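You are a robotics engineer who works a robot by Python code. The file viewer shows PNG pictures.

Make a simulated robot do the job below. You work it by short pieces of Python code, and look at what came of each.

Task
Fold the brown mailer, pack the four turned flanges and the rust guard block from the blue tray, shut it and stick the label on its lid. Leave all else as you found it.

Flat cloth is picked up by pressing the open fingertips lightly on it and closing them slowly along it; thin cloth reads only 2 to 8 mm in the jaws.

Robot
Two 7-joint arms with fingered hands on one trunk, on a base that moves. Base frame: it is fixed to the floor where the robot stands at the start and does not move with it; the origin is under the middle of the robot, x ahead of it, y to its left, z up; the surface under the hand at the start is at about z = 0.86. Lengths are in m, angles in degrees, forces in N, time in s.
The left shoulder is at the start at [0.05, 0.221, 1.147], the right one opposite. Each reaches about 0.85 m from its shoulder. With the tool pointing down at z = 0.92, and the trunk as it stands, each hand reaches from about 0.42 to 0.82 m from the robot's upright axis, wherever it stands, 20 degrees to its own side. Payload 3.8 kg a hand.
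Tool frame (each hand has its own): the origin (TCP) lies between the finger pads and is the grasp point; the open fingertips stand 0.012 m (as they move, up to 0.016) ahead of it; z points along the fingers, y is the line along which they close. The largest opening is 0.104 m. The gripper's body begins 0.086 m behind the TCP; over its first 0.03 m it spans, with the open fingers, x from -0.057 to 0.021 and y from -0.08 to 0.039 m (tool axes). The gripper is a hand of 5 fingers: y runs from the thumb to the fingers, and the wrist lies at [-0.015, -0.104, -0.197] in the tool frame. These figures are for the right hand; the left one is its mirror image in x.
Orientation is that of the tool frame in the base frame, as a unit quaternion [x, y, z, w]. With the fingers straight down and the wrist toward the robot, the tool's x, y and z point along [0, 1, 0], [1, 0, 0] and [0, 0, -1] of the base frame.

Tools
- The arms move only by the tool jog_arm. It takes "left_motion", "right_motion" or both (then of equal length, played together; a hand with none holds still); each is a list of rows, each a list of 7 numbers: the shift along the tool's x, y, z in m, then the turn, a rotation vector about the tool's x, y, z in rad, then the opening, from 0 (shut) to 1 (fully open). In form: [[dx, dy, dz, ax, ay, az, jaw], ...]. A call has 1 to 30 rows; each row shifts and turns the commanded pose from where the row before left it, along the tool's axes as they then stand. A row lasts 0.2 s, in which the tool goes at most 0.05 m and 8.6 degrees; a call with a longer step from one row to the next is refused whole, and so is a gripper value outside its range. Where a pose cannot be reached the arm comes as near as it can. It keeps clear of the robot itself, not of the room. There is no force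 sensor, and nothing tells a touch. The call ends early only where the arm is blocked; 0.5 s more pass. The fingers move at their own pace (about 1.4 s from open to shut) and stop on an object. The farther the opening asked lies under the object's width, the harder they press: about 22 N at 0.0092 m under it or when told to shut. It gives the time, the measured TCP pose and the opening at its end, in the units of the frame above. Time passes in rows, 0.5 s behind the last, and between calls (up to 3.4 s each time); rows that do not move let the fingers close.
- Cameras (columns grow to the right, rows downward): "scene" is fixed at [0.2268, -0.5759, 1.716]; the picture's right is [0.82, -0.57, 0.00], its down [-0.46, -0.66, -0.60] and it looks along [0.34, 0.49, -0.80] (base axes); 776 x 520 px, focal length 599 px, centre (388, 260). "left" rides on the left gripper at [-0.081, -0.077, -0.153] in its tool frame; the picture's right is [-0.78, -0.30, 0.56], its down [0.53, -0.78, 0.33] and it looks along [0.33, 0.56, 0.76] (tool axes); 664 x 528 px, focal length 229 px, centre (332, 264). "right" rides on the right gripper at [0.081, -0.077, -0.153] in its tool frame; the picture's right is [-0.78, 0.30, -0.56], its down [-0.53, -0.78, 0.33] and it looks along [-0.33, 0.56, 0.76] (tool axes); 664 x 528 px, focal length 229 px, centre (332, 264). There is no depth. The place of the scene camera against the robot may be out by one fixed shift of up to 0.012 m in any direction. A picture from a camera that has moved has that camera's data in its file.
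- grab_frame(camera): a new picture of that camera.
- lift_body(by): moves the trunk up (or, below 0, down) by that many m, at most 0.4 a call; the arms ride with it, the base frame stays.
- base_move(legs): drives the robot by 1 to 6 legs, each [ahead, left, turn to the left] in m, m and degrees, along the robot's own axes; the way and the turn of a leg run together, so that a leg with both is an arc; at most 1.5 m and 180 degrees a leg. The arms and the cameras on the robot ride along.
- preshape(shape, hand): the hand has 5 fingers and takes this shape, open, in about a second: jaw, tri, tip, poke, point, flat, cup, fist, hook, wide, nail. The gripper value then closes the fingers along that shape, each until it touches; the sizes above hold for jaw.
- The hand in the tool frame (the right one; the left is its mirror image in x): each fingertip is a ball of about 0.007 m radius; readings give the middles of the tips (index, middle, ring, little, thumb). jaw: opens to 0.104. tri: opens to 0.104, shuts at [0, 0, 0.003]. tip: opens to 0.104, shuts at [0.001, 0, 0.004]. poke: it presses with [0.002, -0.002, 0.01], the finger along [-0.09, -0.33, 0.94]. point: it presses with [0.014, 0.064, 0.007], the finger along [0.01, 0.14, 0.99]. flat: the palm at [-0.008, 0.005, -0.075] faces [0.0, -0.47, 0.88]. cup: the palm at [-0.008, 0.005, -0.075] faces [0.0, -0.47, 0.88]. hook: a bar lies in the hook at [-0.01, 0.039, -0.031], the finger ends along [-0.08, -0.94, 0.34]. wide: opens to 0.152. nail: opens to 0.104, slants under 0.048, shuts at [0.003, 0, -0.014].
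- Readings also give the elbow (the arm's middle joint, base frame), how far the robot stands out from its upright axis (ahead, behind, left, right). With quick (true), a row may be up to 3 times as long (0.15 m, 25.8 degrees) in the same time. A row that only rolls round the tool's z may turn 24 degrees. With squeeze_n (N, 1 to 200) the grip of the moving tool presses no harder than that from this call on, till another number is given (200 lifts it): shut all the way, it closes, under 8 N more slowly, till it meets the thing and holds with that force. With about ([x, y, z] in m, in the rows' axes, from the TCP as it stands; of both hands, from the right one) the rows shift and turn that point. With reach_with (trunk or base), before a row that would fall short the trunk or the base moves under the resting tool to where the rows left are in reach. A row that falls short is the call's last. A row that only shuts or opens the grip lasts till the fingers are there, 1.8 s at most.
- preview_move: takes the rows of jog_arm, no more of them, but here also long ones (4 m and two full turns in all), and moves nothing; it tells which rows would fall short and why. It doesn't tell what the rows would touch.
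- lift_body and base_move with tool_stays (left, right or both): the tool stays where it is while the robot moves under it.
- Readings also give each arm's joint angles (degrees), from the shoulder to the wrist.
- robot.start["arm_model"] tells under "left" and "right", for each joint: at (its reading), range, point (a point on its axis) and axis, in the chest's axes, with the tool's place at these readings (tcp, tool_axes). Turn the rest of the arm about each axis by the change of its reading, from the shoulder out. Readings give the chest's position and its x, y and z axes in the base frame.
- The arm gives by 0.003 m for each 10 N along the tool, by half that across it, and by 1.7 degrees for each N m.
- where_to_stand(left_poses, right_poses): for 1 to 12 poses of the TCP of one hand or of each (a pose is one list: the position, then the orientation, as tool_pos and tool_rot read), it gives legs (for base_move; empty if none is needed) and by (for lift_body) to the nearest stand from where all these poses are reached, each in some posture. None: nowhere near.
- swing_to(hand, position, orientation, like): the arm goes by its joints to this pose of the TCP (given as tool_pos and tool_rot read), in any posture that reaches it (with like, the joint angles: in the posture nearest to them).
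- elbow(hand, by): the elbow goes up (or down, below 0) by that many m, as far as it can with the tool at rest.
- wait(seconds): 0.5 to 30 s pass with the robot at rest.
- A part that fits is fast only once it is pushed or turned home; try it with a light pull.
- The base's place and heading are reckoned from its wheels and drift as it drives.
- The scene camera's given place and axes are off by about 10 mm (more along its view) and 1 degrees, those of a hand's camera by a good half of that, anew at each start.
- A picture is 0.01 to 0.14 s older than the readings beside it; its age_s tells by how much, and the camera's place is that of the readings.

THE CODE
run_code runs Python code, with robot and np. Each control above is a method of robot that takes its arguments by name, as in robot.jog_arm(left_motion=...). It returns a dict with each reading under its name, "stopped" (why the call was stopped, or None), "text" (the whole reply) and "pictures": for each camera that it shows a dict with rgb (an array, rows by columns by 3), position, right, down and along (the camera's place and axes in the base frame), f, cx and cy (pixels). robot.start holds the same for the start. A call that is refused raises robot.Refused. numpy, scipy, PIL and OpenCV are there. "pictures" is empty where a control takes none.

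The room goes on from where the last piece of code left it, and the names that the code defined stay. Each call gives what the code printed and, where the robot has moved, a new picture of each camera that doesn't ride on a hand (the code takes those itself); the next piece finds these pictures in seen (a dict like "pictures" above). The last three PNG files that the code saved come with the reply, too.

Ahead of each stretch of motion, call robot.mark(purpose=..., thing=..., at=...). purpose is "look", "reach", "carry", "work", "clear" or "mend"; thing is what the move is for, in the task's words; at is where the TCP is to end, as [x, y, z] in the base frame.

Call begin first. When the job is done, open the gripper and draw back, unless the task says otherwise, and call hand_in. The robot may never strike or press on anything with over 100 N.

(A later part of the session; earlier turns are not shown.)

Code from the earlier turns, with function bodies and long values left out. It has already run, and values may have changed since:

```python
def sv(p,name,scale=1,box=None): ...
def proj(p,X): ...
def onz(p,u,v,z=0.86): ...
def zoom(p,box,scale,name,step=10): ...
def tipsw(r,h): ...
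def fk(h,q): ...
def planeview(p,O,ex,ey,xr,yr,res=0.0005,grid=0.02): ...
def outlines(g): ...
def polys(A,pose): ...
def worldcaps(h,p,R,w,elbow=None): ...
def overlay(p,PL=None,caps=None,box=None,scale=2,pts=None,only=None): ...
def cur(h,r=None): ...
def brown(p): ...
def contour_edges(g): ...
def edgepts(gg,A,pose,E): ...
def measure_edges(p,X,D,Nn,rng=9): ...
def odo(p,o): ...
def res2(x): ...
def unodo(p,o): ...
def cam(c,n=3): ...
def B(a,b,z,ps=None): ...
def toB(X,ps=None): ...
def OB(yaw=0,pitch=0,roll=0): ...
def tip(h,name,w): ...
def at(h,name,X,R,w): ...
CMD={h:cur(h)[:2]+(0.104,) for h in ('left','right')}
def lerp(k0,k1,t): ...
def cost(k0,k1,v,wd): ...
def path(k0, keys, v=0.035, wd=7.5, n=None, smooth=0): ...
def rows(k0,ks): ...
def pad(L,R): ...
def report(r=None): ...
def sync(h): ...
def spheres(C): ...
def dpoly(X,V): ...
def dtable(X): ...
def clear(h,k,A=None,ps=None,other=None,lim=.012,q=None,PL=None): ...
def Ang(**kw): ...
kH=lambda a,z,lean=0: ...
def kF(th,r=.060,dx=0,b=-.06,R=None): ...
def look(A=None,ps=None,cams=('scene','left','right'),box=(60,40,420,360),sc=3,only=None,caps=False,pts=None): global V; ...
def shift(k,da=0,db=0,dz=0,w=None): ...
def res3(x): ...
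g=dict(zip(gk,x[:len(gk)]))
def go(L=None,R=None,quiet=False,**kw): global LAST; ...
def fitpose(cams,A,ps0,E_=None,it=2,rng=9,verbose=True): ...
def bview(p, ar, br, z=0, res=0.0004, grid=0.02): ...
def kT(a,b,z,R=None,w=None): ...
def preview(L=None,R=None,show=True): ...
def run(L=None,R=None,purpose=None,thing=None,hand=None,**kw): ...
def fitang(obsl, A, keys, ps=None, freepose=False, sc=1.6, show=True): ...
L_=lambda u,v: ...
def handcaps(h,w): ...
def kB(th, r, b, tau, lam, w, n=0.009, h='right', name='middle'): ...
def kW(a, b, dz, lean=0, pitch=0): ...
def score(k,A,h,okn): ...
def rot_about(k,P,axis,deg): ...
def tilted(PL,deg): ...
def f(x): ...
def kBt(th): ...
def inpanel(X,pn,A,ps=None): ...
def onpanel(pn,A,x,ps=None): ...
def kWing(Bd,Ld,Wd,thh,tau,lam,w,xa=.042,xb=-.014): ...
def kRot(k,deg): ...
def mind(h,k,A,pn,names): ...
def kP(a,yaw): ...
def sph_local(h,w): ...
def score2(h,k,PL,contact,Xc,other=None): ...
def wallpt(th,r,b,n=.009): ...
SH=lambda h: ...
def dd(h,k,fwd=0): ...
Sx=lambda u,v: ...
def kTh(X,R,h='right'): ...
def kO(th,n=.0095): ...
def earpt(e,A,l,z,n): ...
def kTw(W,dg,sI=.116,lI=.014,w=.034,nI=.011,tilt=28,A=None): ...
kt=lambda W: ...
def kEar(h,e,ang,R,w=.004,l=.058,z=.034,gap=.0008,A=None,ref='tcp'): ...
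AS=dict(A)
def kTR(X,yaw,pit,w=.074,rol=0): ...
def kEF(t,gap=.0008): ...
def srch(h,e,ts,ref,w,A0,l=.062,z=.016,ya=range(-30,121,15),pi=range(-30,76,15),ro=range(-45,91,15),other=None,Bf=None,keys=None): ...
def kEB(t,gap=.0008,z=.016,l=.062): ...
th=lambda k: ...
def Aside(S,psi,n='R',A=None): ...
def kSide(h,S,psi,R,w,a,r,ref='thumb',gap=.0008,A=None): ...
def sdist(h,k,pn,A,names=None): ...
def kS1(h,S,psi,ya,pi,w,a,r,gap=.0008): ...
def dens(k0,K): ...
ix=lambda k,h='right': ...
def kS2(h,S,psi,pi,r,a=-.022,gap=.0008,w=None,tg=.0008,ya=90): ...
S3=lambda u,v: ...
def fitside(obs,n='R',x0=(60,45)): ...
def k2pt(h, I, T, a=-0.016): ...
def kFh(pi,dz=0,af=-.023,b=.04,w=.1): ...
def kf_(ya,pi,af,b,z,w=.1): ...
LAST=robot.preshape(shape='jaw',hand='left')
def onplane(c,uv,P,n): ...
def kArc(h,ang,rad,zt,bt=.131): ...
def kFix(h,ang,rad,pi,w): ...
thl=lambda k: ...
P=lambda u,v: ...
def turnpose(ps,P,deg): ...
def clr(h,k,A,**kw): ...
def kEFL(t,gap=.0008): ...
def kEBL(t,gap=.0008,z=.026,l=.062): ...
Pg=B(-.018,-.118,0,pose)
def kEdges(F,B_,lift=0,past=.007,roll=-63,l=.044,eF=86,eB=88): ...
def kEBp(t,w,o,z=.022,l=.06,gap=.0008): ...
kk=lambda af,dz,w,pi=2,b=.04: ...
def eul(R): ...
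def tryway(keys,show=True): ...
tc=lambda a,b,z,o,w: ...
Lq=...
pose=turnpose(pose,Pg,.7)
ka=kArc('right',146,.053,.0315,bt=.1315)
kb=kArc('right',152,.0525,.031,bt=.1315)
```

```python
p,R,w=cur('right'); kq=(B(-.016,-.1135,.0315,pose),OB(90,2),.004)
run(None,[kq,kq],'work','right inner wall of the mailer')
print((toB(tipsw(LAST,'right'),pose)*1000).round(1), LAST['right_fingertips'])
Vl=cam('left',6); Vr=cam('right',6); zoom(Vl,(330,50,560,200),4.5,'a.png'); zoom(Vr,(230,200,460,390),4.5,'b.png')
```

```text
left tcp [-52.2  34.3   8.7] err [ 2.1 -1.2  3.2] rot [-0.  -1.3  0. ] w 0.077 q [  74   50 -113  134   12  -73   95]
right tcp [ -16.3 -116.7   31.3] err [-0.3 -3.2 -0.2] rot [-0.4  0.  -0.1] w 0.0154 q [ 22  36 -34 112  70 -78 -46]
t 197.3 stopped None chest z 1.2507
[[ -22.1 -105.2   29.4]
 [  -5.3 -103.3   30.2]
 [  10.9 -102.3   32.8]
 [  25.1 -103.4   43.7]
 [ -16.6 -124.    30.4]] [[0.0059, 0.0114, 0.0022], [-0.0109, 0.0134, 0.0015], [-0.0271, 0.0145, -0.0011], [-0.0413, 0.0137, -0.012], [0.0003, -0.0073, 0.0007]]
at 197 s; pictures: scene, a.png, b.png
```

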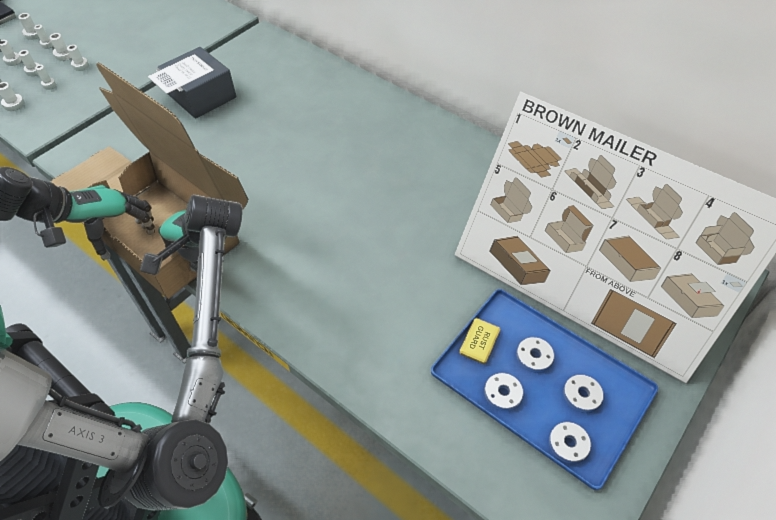

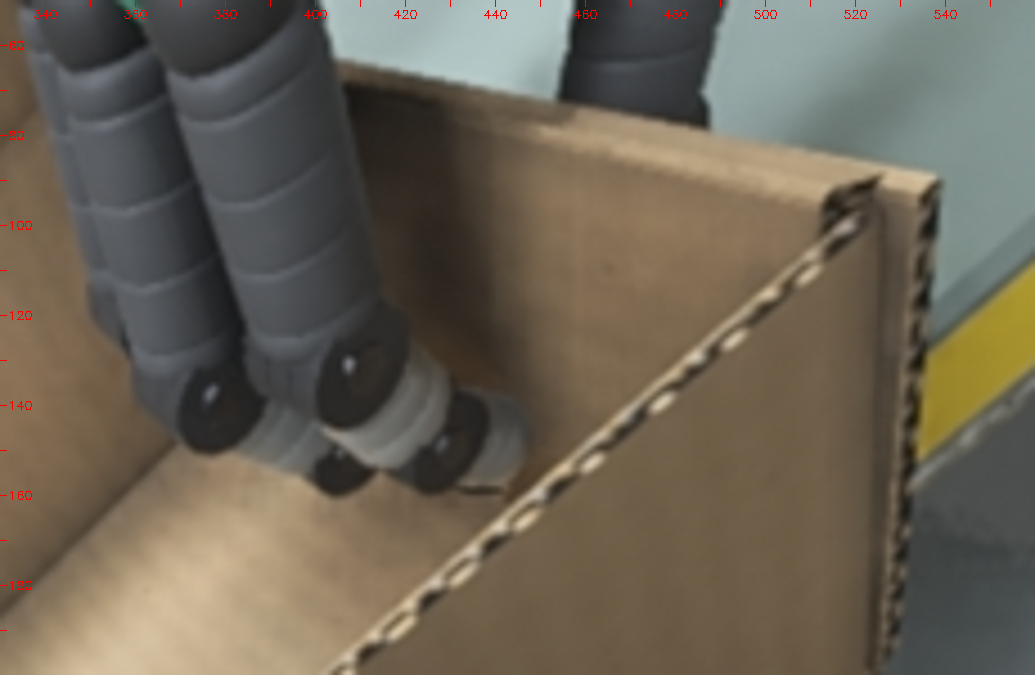

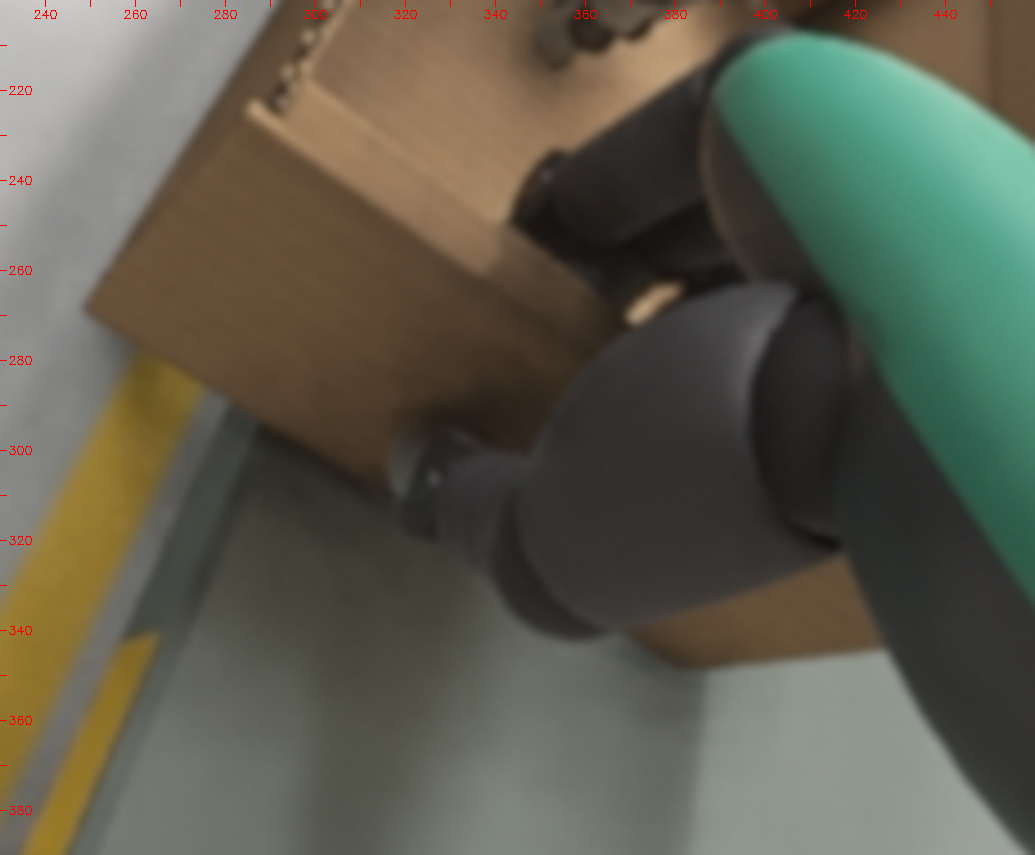

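```python
k1=(B(-.016,-.1165,.0315,pose),OB(90,2),.02); k2=(B(-.016,-.113,.036,pose),OB(90,2),.036)
run(None,[k1,k2],'clear','right inner wall of the mailer')
Vl=cam('left',6); Vr=cam('right',6); zoom(Vl,(330,50,560,200),4.5,'a.png'); zoom(Vr,(230,200,460,390),4.5,'b.png')
```

```text
left tcp [-52.7  32.1  10.1] err [ 1.6 -3.5  4.6] rot [-0.  -1.3 -0.1] w 0.0627 q [  75   50 -113  134   12  -72   95]
right tcp [ -16.9 -112.1   34.7] err [-0.9  0.9 -1.3] rot [-0.  -0.  -0.1] w 0.0349 q [ 23  36 -34 113  70 -78 -45]
t 198.3 stopped None chest z 1.2498
at 199 s; pictures: scene, a.png, b.png
```

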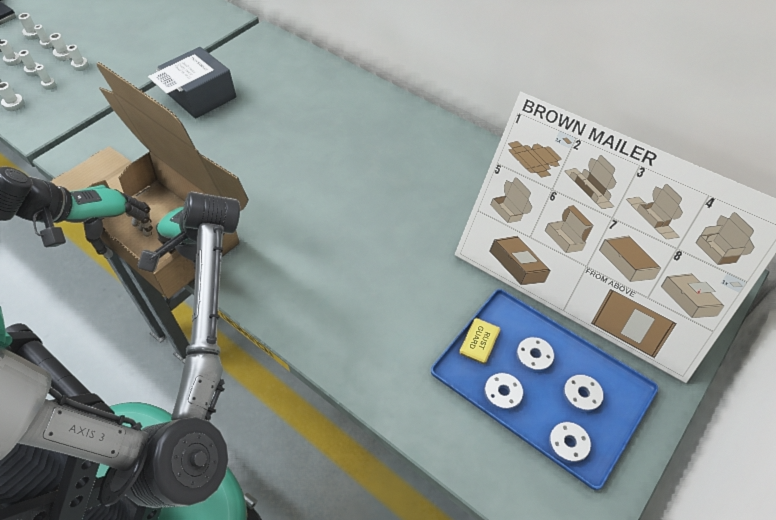

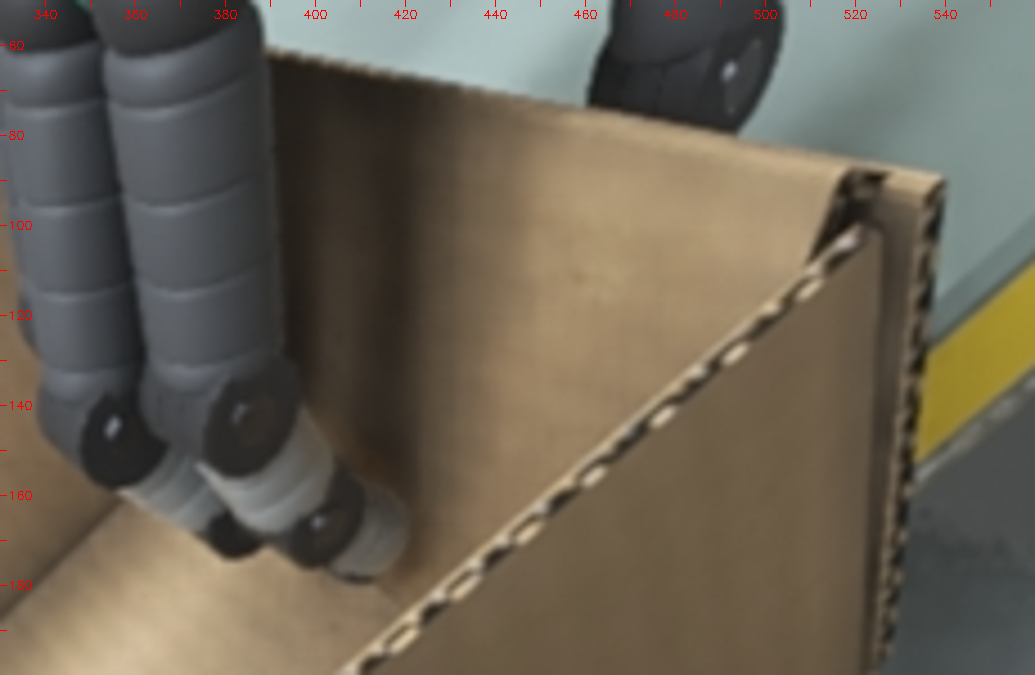

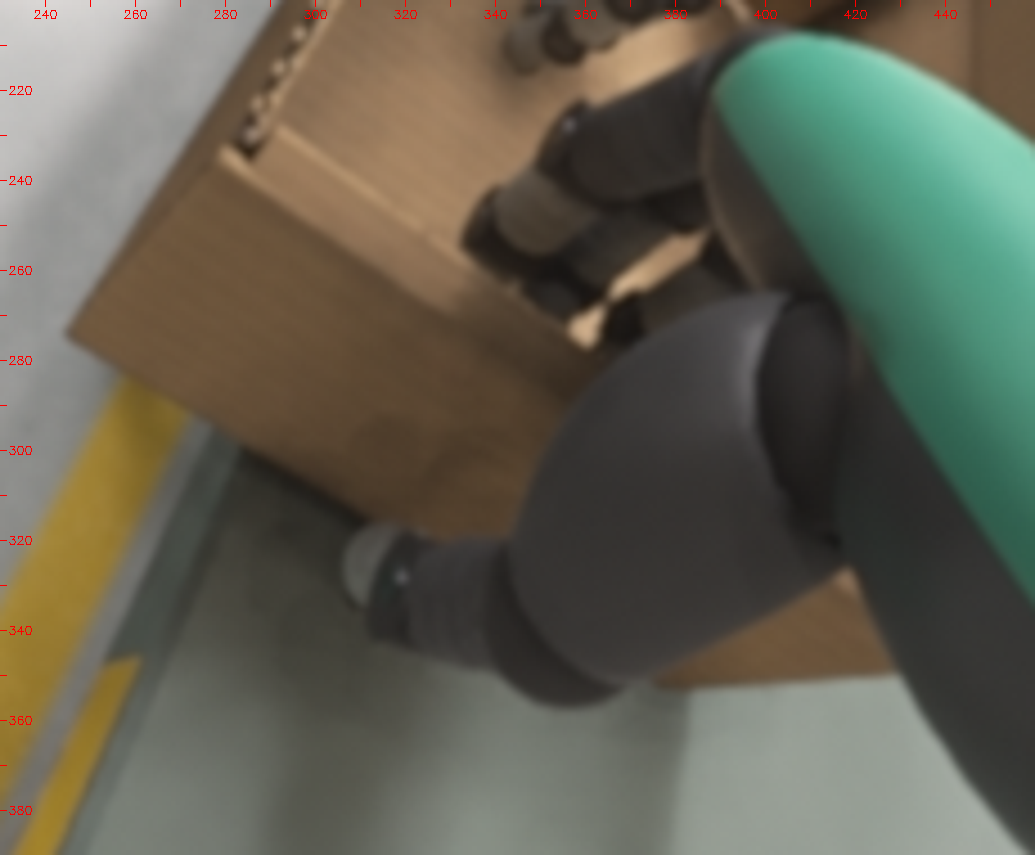

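```python
kp=lambda b,z,pi,w:(B(-.016,b,z,pose),OB(90,pi),w)
run(None,[kp(-.115,.036,2,.022),kp(-.1175,.035,1,.008),kp(-.1175,.035,1,.002)],'work','right inner wall of the mailer')
print((toB(tipsw(LAST,'right'),pose)*1000).round(1))
run(None,[kp(-.1175,.031,-1,.002),kp(-.1175,.027,-3,.002),kp(-.1175,.023,-4,.002)])
print((toB(tipsw(LAST,'right'),pose)*1000).round(1), LAST['right_fingertips'])
Vl=cam('left',6); Vr=cam('right',6); zoom(Vl,(330,50,560,200),4.5,'a.png'); zoom(Vr,(230,200,460,390),4.5,'b.png')
```

```text
left tcp [-51.9  33.5   9.7] err [ 2.4 -2.   4.2] rot [-0.1 -1.2 -0.1] w 0.0625 q [  74   50 -113  135   12  -73   95]
right tcp [ -15.9 -118.9   32.9] err [ 0.1 -1.4 -2.1] rot [-0.4  0.2 -0.2] w 0.02 q [ 23  36 -34 113  69 -79 -45]
t 200.1 stopped None chest z 1.2498
[[ -21.4 -103.9   30.1]
 [  -5.1 -102.4   30.3]
 [  11.6  -99.8   34.3]
 [  25.9  -99.5   45.5]
 [ -16.5 -123.4   33.8]]
left tcp [-55.1  33.    9.4] err [-0.8 -2.5  3.9] rot [-0.1 -1.2 -0.1] w 0.0637 q [  74   50 -113  135   12  -72   95]
right tcp [ -16.3 -118.3   31.4] err [-0.3 -0.8  8.4] rot [ 0.5 -0.3  0.4] w 0.0175 q [ 26  35 -37 112  66 -81 -43]
t 201.2 stopped None chest z 1.2503
[[ -22.3 -105.3   28. ]
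 [  -6.5 -103.3   27.9]
 [  10.7 -103.7   30.2]
 [  25.3 -103.    43.1]
 [ -16.9 -122.4   31.4]] [[0.006, 0.0133, 0.0026], [-0.0099, 0.0152, 0.0026], [-0.0271, 0.0145, 0.0005], [-0.0418, 0.0143, -0.0123], [0.0007, -0.0041, 0.0002]]
at 201 s; pictures: scene, a.png, b.png
```

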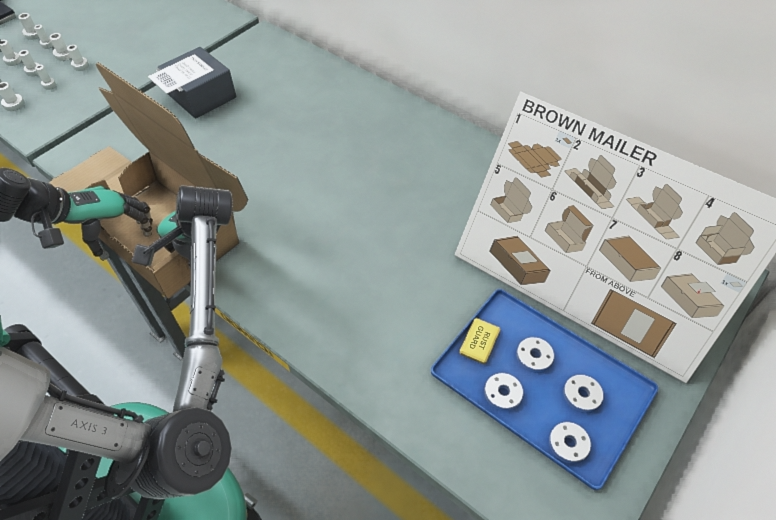

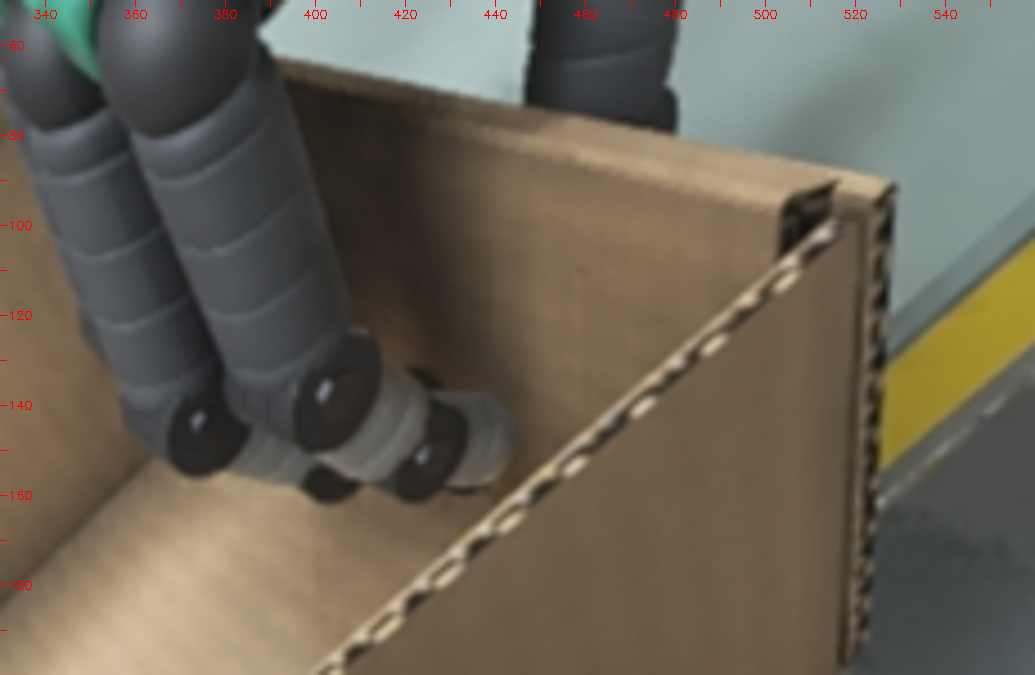

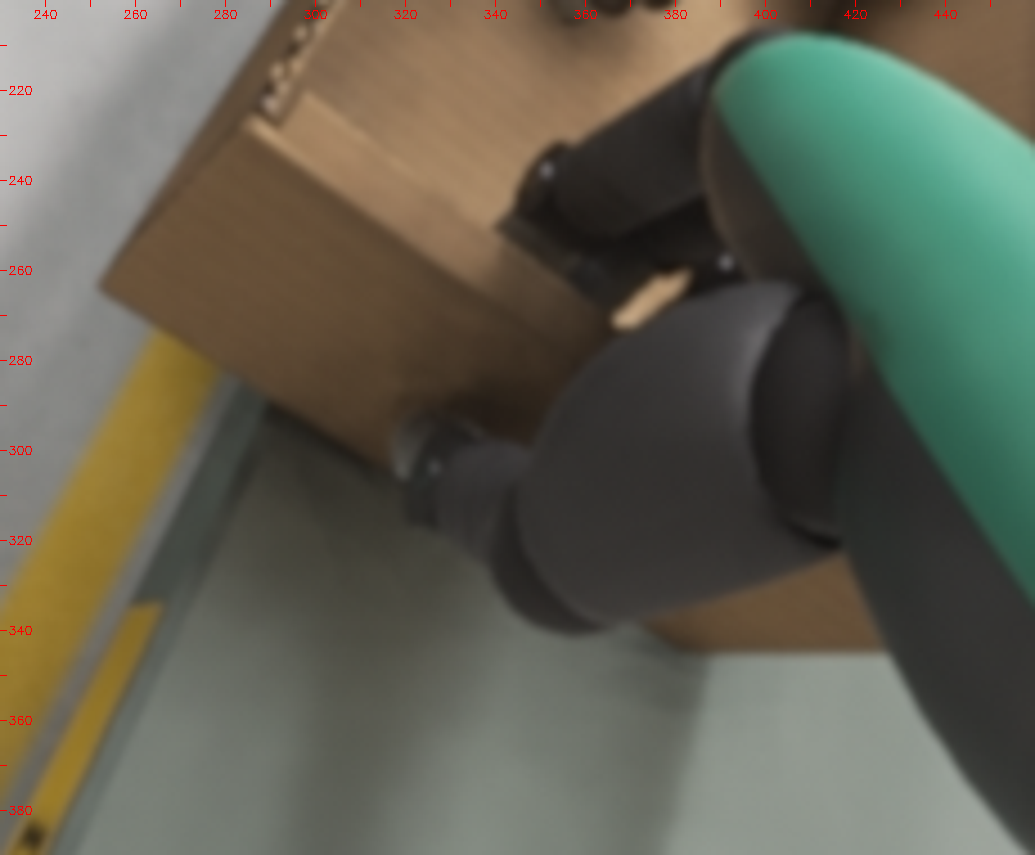

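```python
Vs=cam('scene',5)
obs=[(Vr,('SR',-g['Ds'],0),P(252,263.5)),(Vr,('SR',g['Ds'],0),P(382,344)),(Vr,('SR',-g['Ds'],-g['Hs']),P(285.5,226)),(Vl,('SR',-g['Ds'],-g['Hs']),P(527,92)),(Vl,('SR',-g['Ds'],0),P(519,199)),(Vl,('IR',-.076,0),P(504,97.5)),(Vr,('IR',-.076,0),P(297.5,221.5))]
A1,p1=fitang(obs,dict(Aside(90,182),F=91),['SR','RR'],freepose=True)
A1['IR']=182-A1['RR']-(A1['SR']-90)
pts=[B(s*x,-g['sb'],0,p1) for s in (1,-1) for x in (g['s0'],g['s1'])]
sv(overlay(Vl,polys(A1,p1),None,(330,50,560,210),4.5,only=('SR','RR','IR','base'),pts=pts),'a.png')
zoom(Vl,(390,130,460,180),14,'b.png')
print((toB(tipsw(LAST,'right'),p1)*1000).round(1))
```

```text
{'SR': 89.1, 'RR': 64.2} [-2.   8.6  0.1] res [-0.1 -0.1  1.2  0.1 -0.3  2.7  1.8 -0.   0.7  0.9 -2.6 -0.2  2.4 -2.1]
[[ -22.8 -114.1   28. ]
 [  -6.9 -112.1   27.9]
 [  10.2 -112.6   30.2]
 [  24.9 -111.9   43.1]
 [ -17.5 -131.3   31.4]]
at 201 s; pictures: a.png, b.png
```

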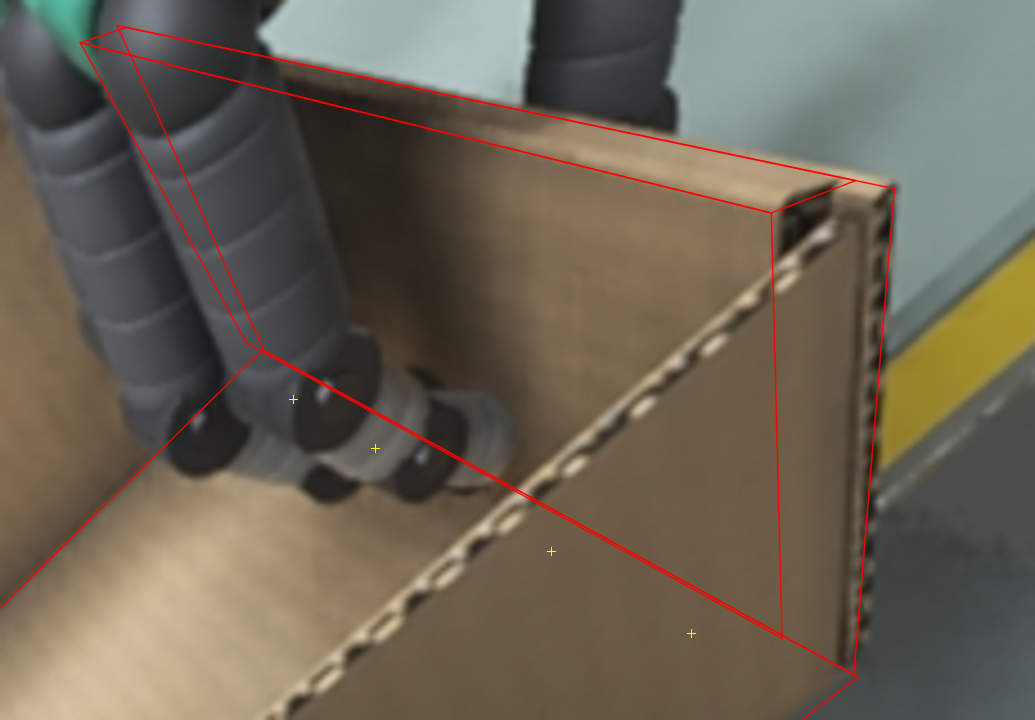

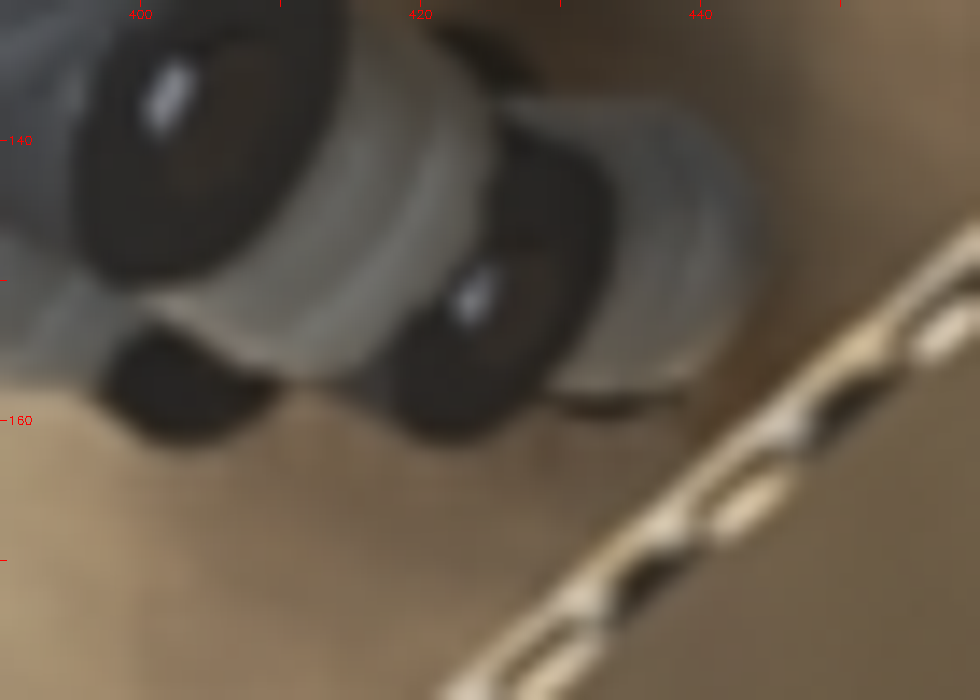

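```python
zoom(Vl,(495,80,540,115),22,'a.png'); zoom(Vr,(275,210,320,245),22,'b.png')
for R_ in (50,65,80,90,100):
    A=dict(A1,RR=R_); a=onpanel('RR',A,(-.076,0,0),p1); b=onpanel('RR',A,(-.076,-.009,0),p1)
    print(R_,'left',proj(Vl,a).round(1),(proj(Vl,b)-proj(Vl,a)).round(1),'right',proj(Vr,a).round(1),(proj(Vr,b)-proj(Vr,a)).round(1))
print((toB(Vl['position'],p1)*1000).round(),(toB(Vr['position'],p1)*1000).round())
```

```text
50 left [520.1  90.1] [-14.8   0.2] right [290.8 232.7] [  9.  -12.3]
65 left [520.1  90.1] [-17.6   7.1] right [290.8 232.7] [  8.5 -12.4]
80 left [520.1  90.1] [-19.1  13.2] right [290.8 232.7] [  7.4 -11.7]
90 left [520.1  90.1] [-19.3  16.8] right [290.8 232.7] [  6.4 -10.8]
100 left [520.1  90.1] [-19.   19.7] right [290.8 232.7] [ 5.3 -9.5]
[-157.  -42.  163.] [ -93. -200.  190.]
at 201 s; pictures: a.png, b.png
```

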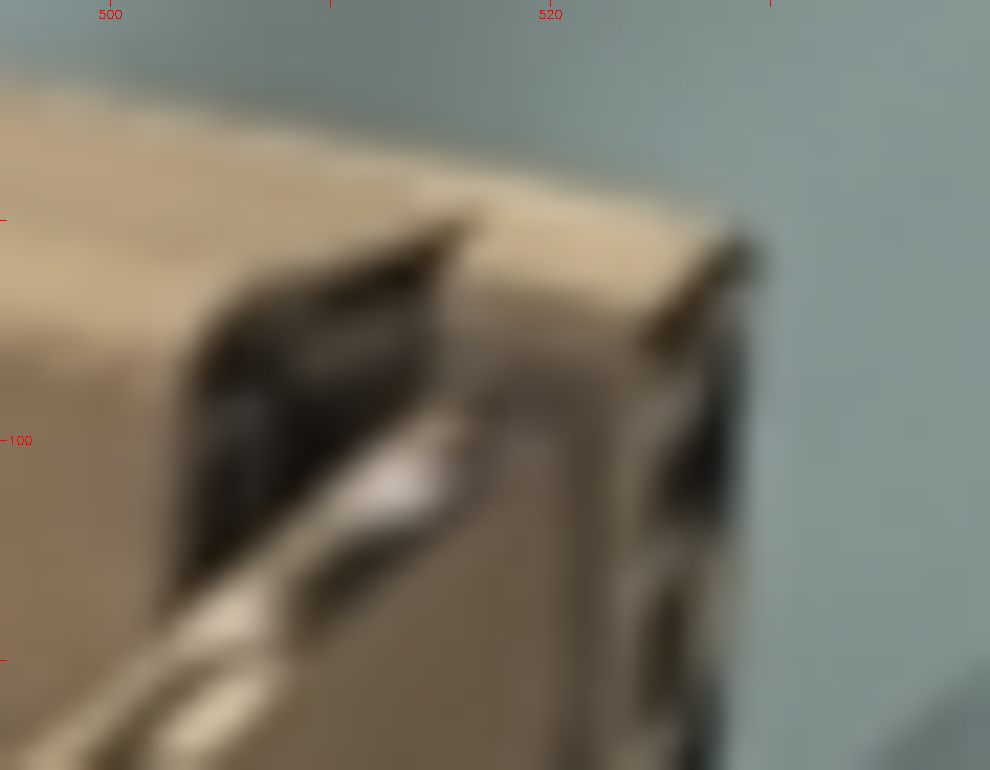

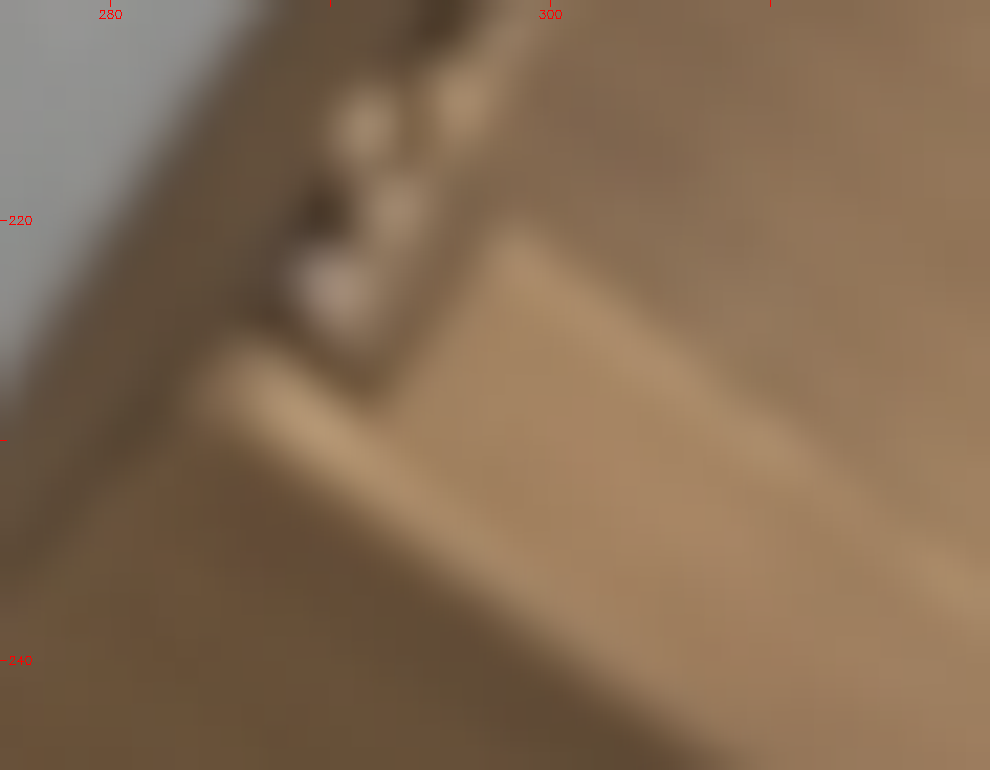

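```python
pose=p1.copy(); g['Wr']=.0065; g['Hs']=.0760; g['Hi']=.0722
kp=lambda b,z,pi,w,a=-.016:(B(a,b,z,pose),OB(90,pi),w)
print((toB(CMD['right'][0],pose)*1000).round(1))
Ra=[kp(-.1268,.032,-2,.002,-.017),kp(-.121,.038,0,.024),kp(-.117,.052,3,.044,-.013),kp(-.128,.082,3,.06,-.009),kp(-.152,.101,0,.075,-.006),kp(-.162,.103,0,.08,-.006)]
run(None,Ra,'mend','right inner wall of the mailer')
print((toB(tipsw(LAST,'right'),pose)*1000).round(1))
look(dict(AS,SR=88,RR=45,IR=85),pose,only=('base','F','SR','IR','RR','B','LID'))
```

```text
[ -16.5 -126.3   23. ]
left tcp [-54.2  25.7  10.1] err [ 0.3 -1.2  4.6] rot [-0.  -1.3  0.1] w 0.0702 q [  74   50 -113  135   12  -73   95]
right tcp [  -6.  -161.5  102.5] err [ 0.   0.5 -0.5] rot [-0.1  0.2  0.3] w 0.0799 q [ 28  40 -28 116  78 -87 -42]
t 203.8 stopped None chest z 1.2508
[[ -12.1 -113.7   99. ]
 [   4.5 -114.    98.6]
 [  22.  -114.3  101.4]
 [  36.4 -112.4  116.8]
 [  -5.6 -210.1   99.8]]
at 204 s; pictures: scene, scene.png, left.png, right.png
```

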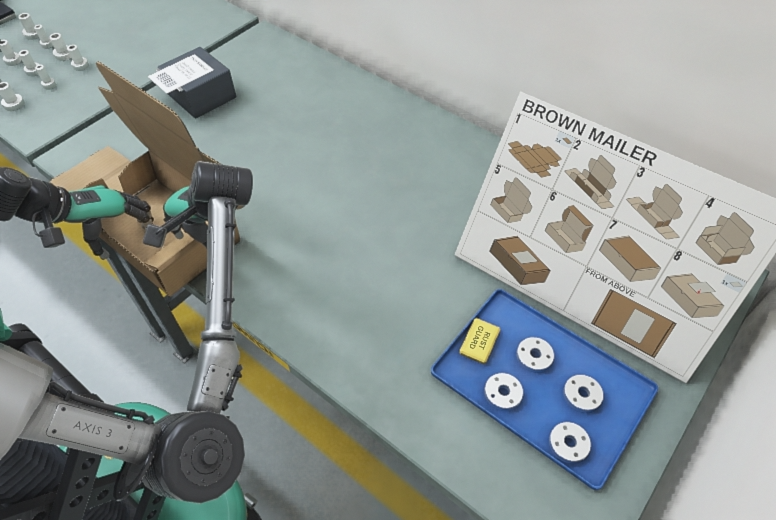

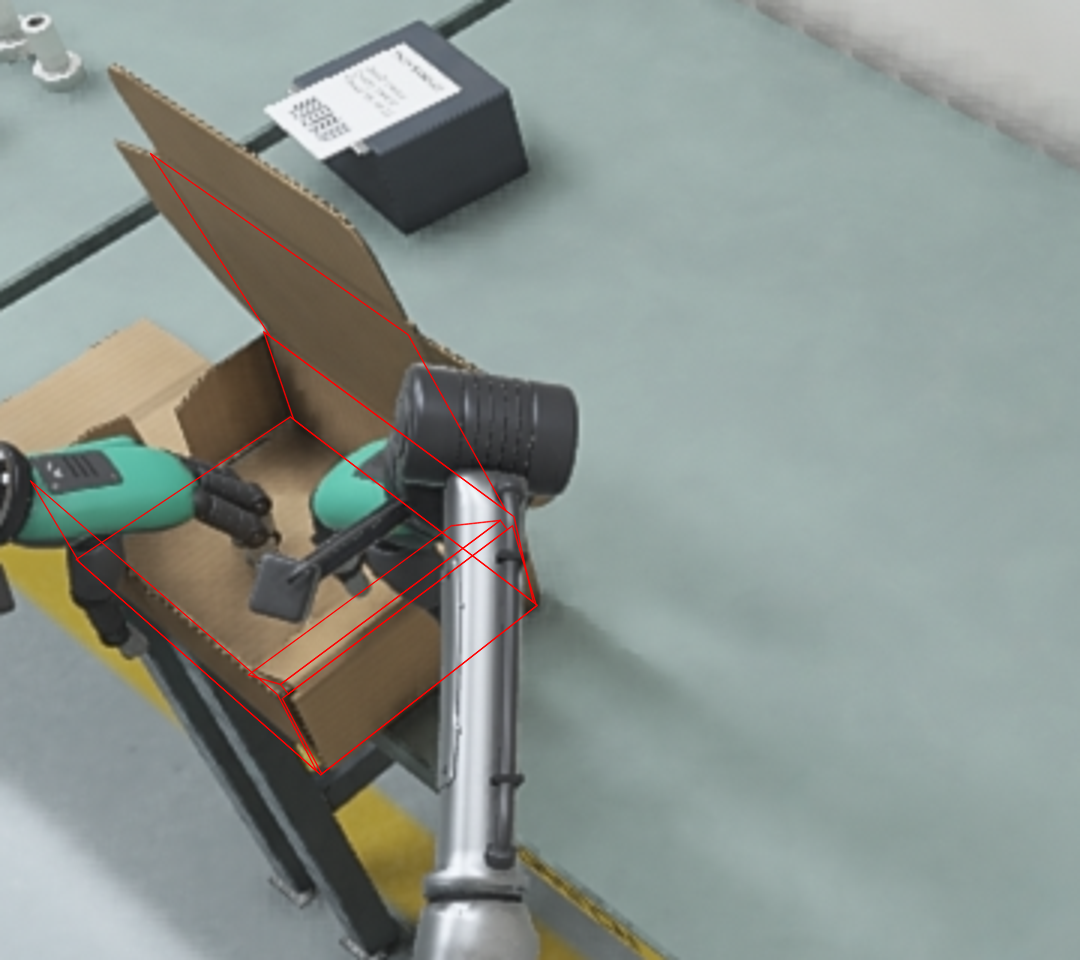

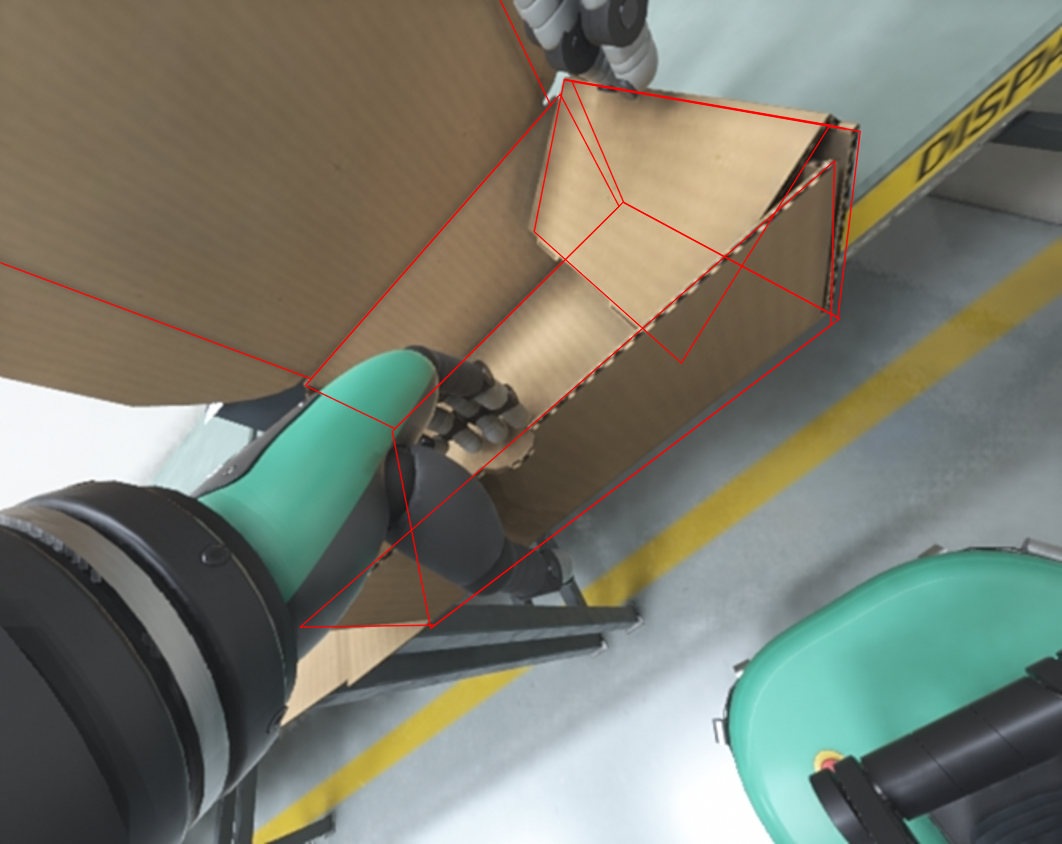

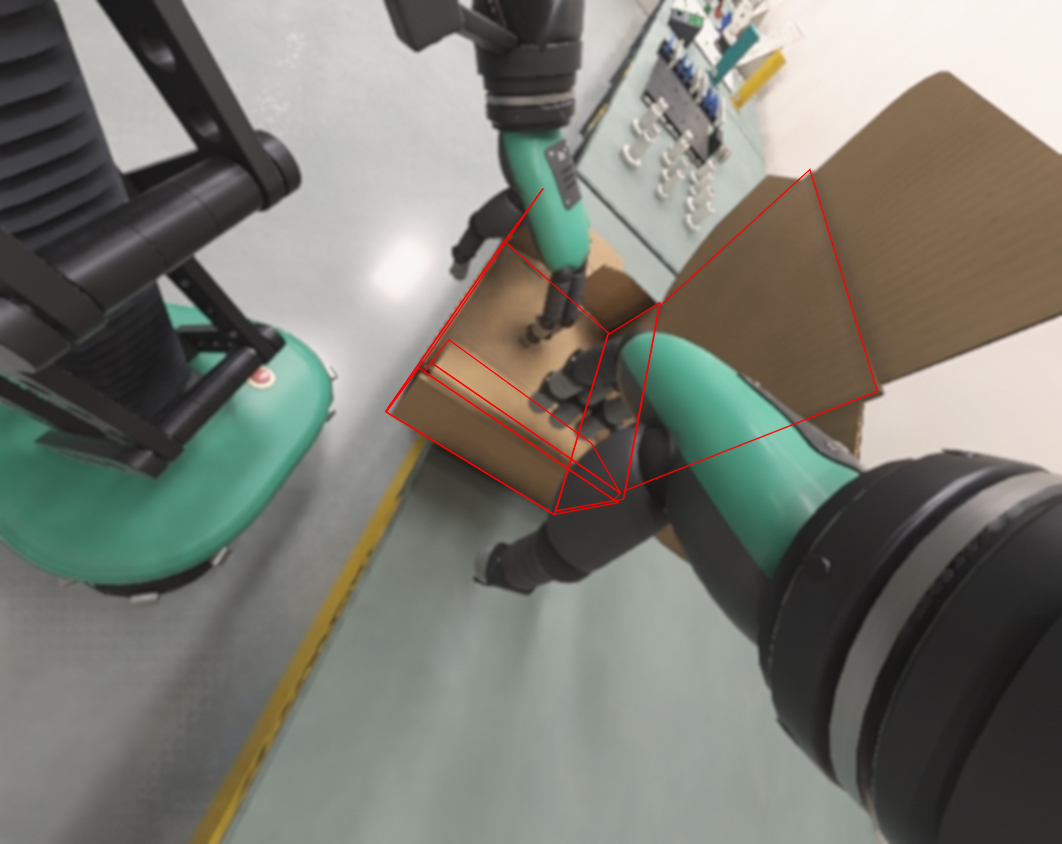

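```python
Vl=cam('left',6); Vr=cam('right',6); Vs=cam('scene',6)
tp=list(tipsw(LAST,'right')[:3])
sv(overlay(Vl,None,[('t',x,x+1e-5,.007) for x in tp],(320,10,560,160),4.5,pts=tp),'a.png'); zoom(Vr,(235,195,400,330),6.5,'b.png'); zoom(Vs,(135,225,215,305),12,'c.png')
```

```text
at 204 s; pictures: a.png, b.png, c.png
```

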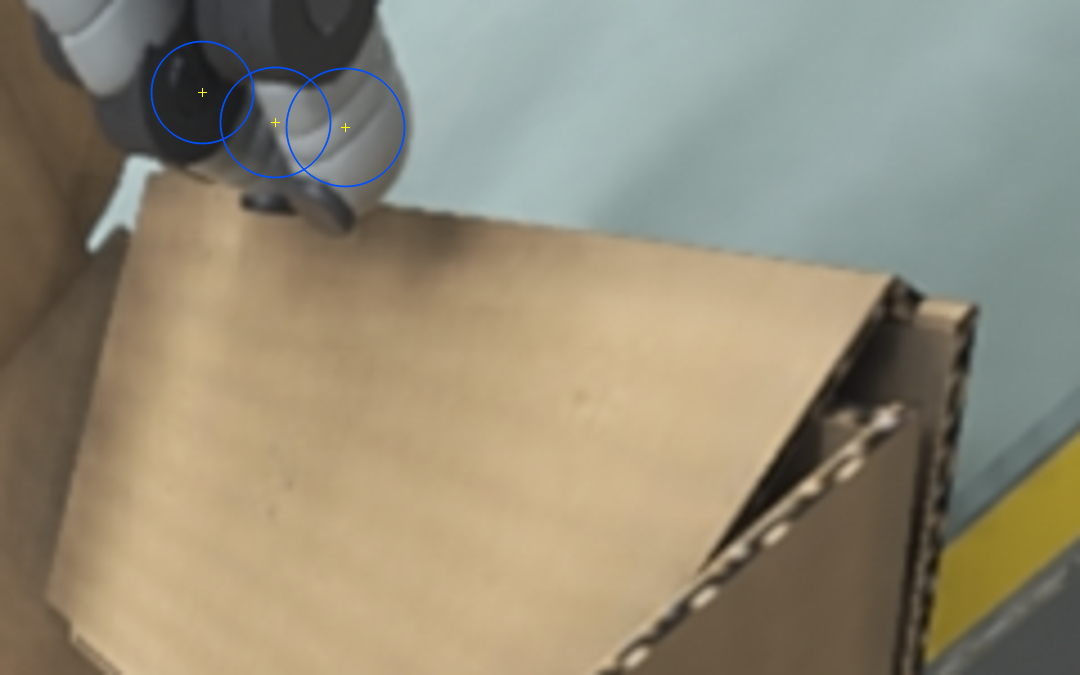

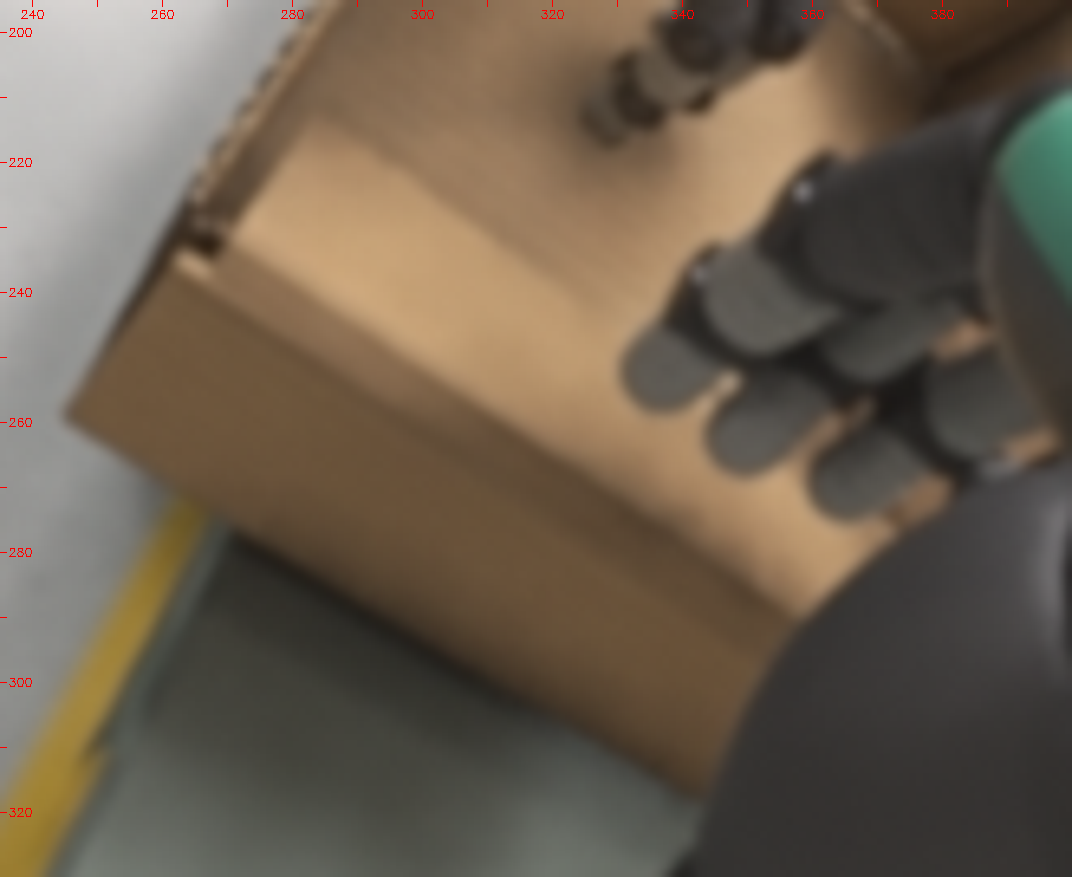

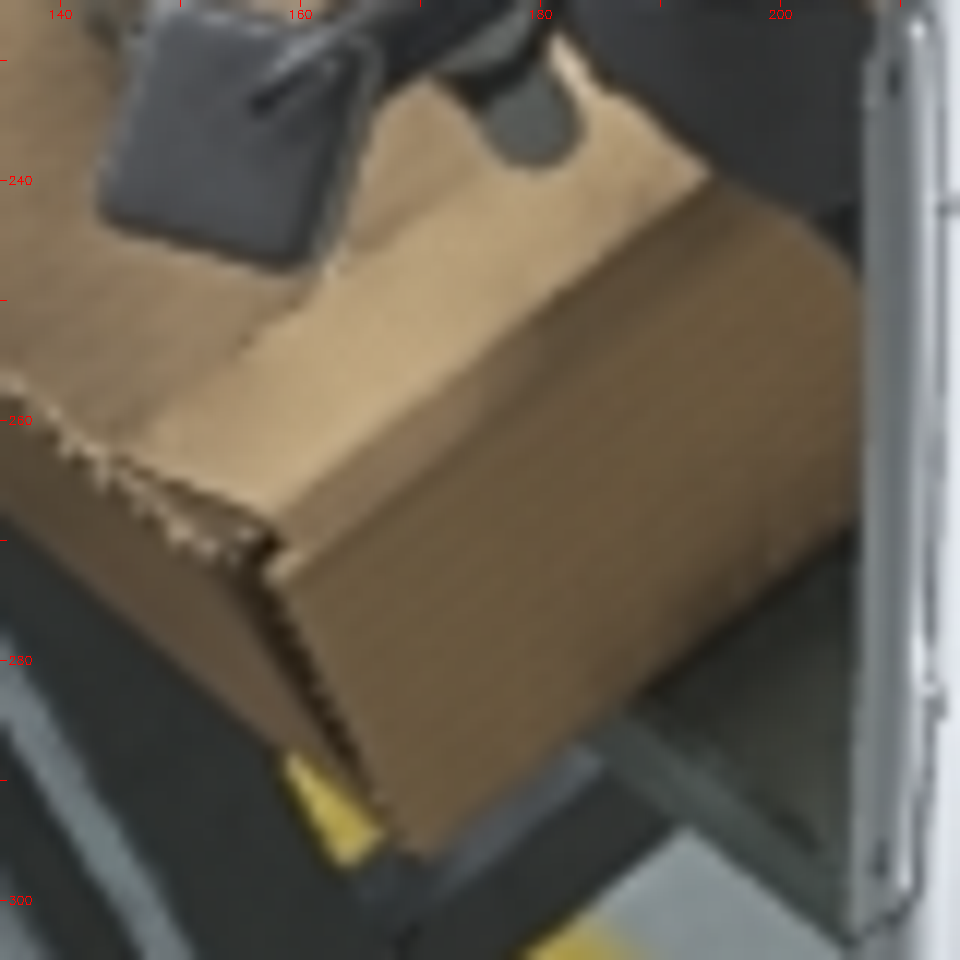

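```python
Lz=lambda u,v:P(320+u/4.5,10+v/4.5)
obs=[(Vr,('SR',-g['Ds'],0),P(245.3,259)),(Vr,('SR',g['Ds'],0),P(346.5,320)),(Vr,('SR',-g['Ds'],-g['Hs']),P(262.5,235)),(Vr,('IR',-.076,0),P(270.5,232)),(Vr,('IR',-g['Di'],-g['Hi']),P(283.5,213)),
(Vl,('SR',-g['Ds'],-g['Hs']),Lz(968,316)),(Vl,('IR',-.076,0),Lz(895,281)),(Vl,('IR',.076,0),Lz(148,176)),(Vl,('IR',g['Di'],-g['Hi']),Lz(50,600)),
(Vs,('SR',-g['Ds'],0),P(170,296)),(Vs,('SR',-g['Ds'],-g['Hs']),P(157.5,273)),(Vs,('IR',-.076,0),P(157.8,268.5)),(Vs,('IR',-g['Di'],-g['Hi']),P(144.5,262.5))]
A1,p1=fitang(obs,dict(AS,SR=87,RR=40,IR=90),['SR','RR','IR'],freepose=True)
for a in (-.076,0,.076): print((toB(onpanel('IR',A1,(a,0,0),p1),pose)*1000).round(1),(toB(onpanel('RR',A1,(a,0,0),p1),pose)*1000).round(1))
for c,uvs in ((Vr,[(290,243),(320,263.5),(350,285)]),(Vs,[(165,262.5),(180,250.5),(192,241)])):
    for z in (.080,.083): print(z,[(toB(onz(c,*uv,pose[2]+z),pose)[:2]*1000).round(1).tolist() for uv in uvs])
```

```text
{'SR': 84.5, 'RR': 49.6, 'IR': 81.1} [1.4 3.  0.6] res [-0.3 -1.   2.2  0.3  0.8 -0.5  0.7 -0.8 -0.4  0.1  1.2 -4.8 -1.4 -0.2 -0.6 -0.4 -0.3 -0.6 -1.8  0.2 -0.4 -0.4 -1.4 -0.6 -0.6  0.8]
[ -72.6 -124.3   80.3] [ -72.5 -128.8   75.6]
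[   3.4 -123.5   80.3] [   3.5 -128.    75.6]
[  79.4 -122.7   80.3] [  79.5 -127.2   75.6]
0.08 [[-52.9, -123.0], [-17.9, -123.0], [21.4, -123.9]]
0.083 [[-53.4, -125.1], [-19.0, -125.0], [19.7, -125.9]]
0.08 [[-57.0, -125.7], [-26.0, -124.4], [-0.7, -123.5]]
0.083 [[-57.8, -128.2], [-26.9, -127.0], [-1.7, -126.1]]
at 204 s; pictures: none, as the robot has not moved
```

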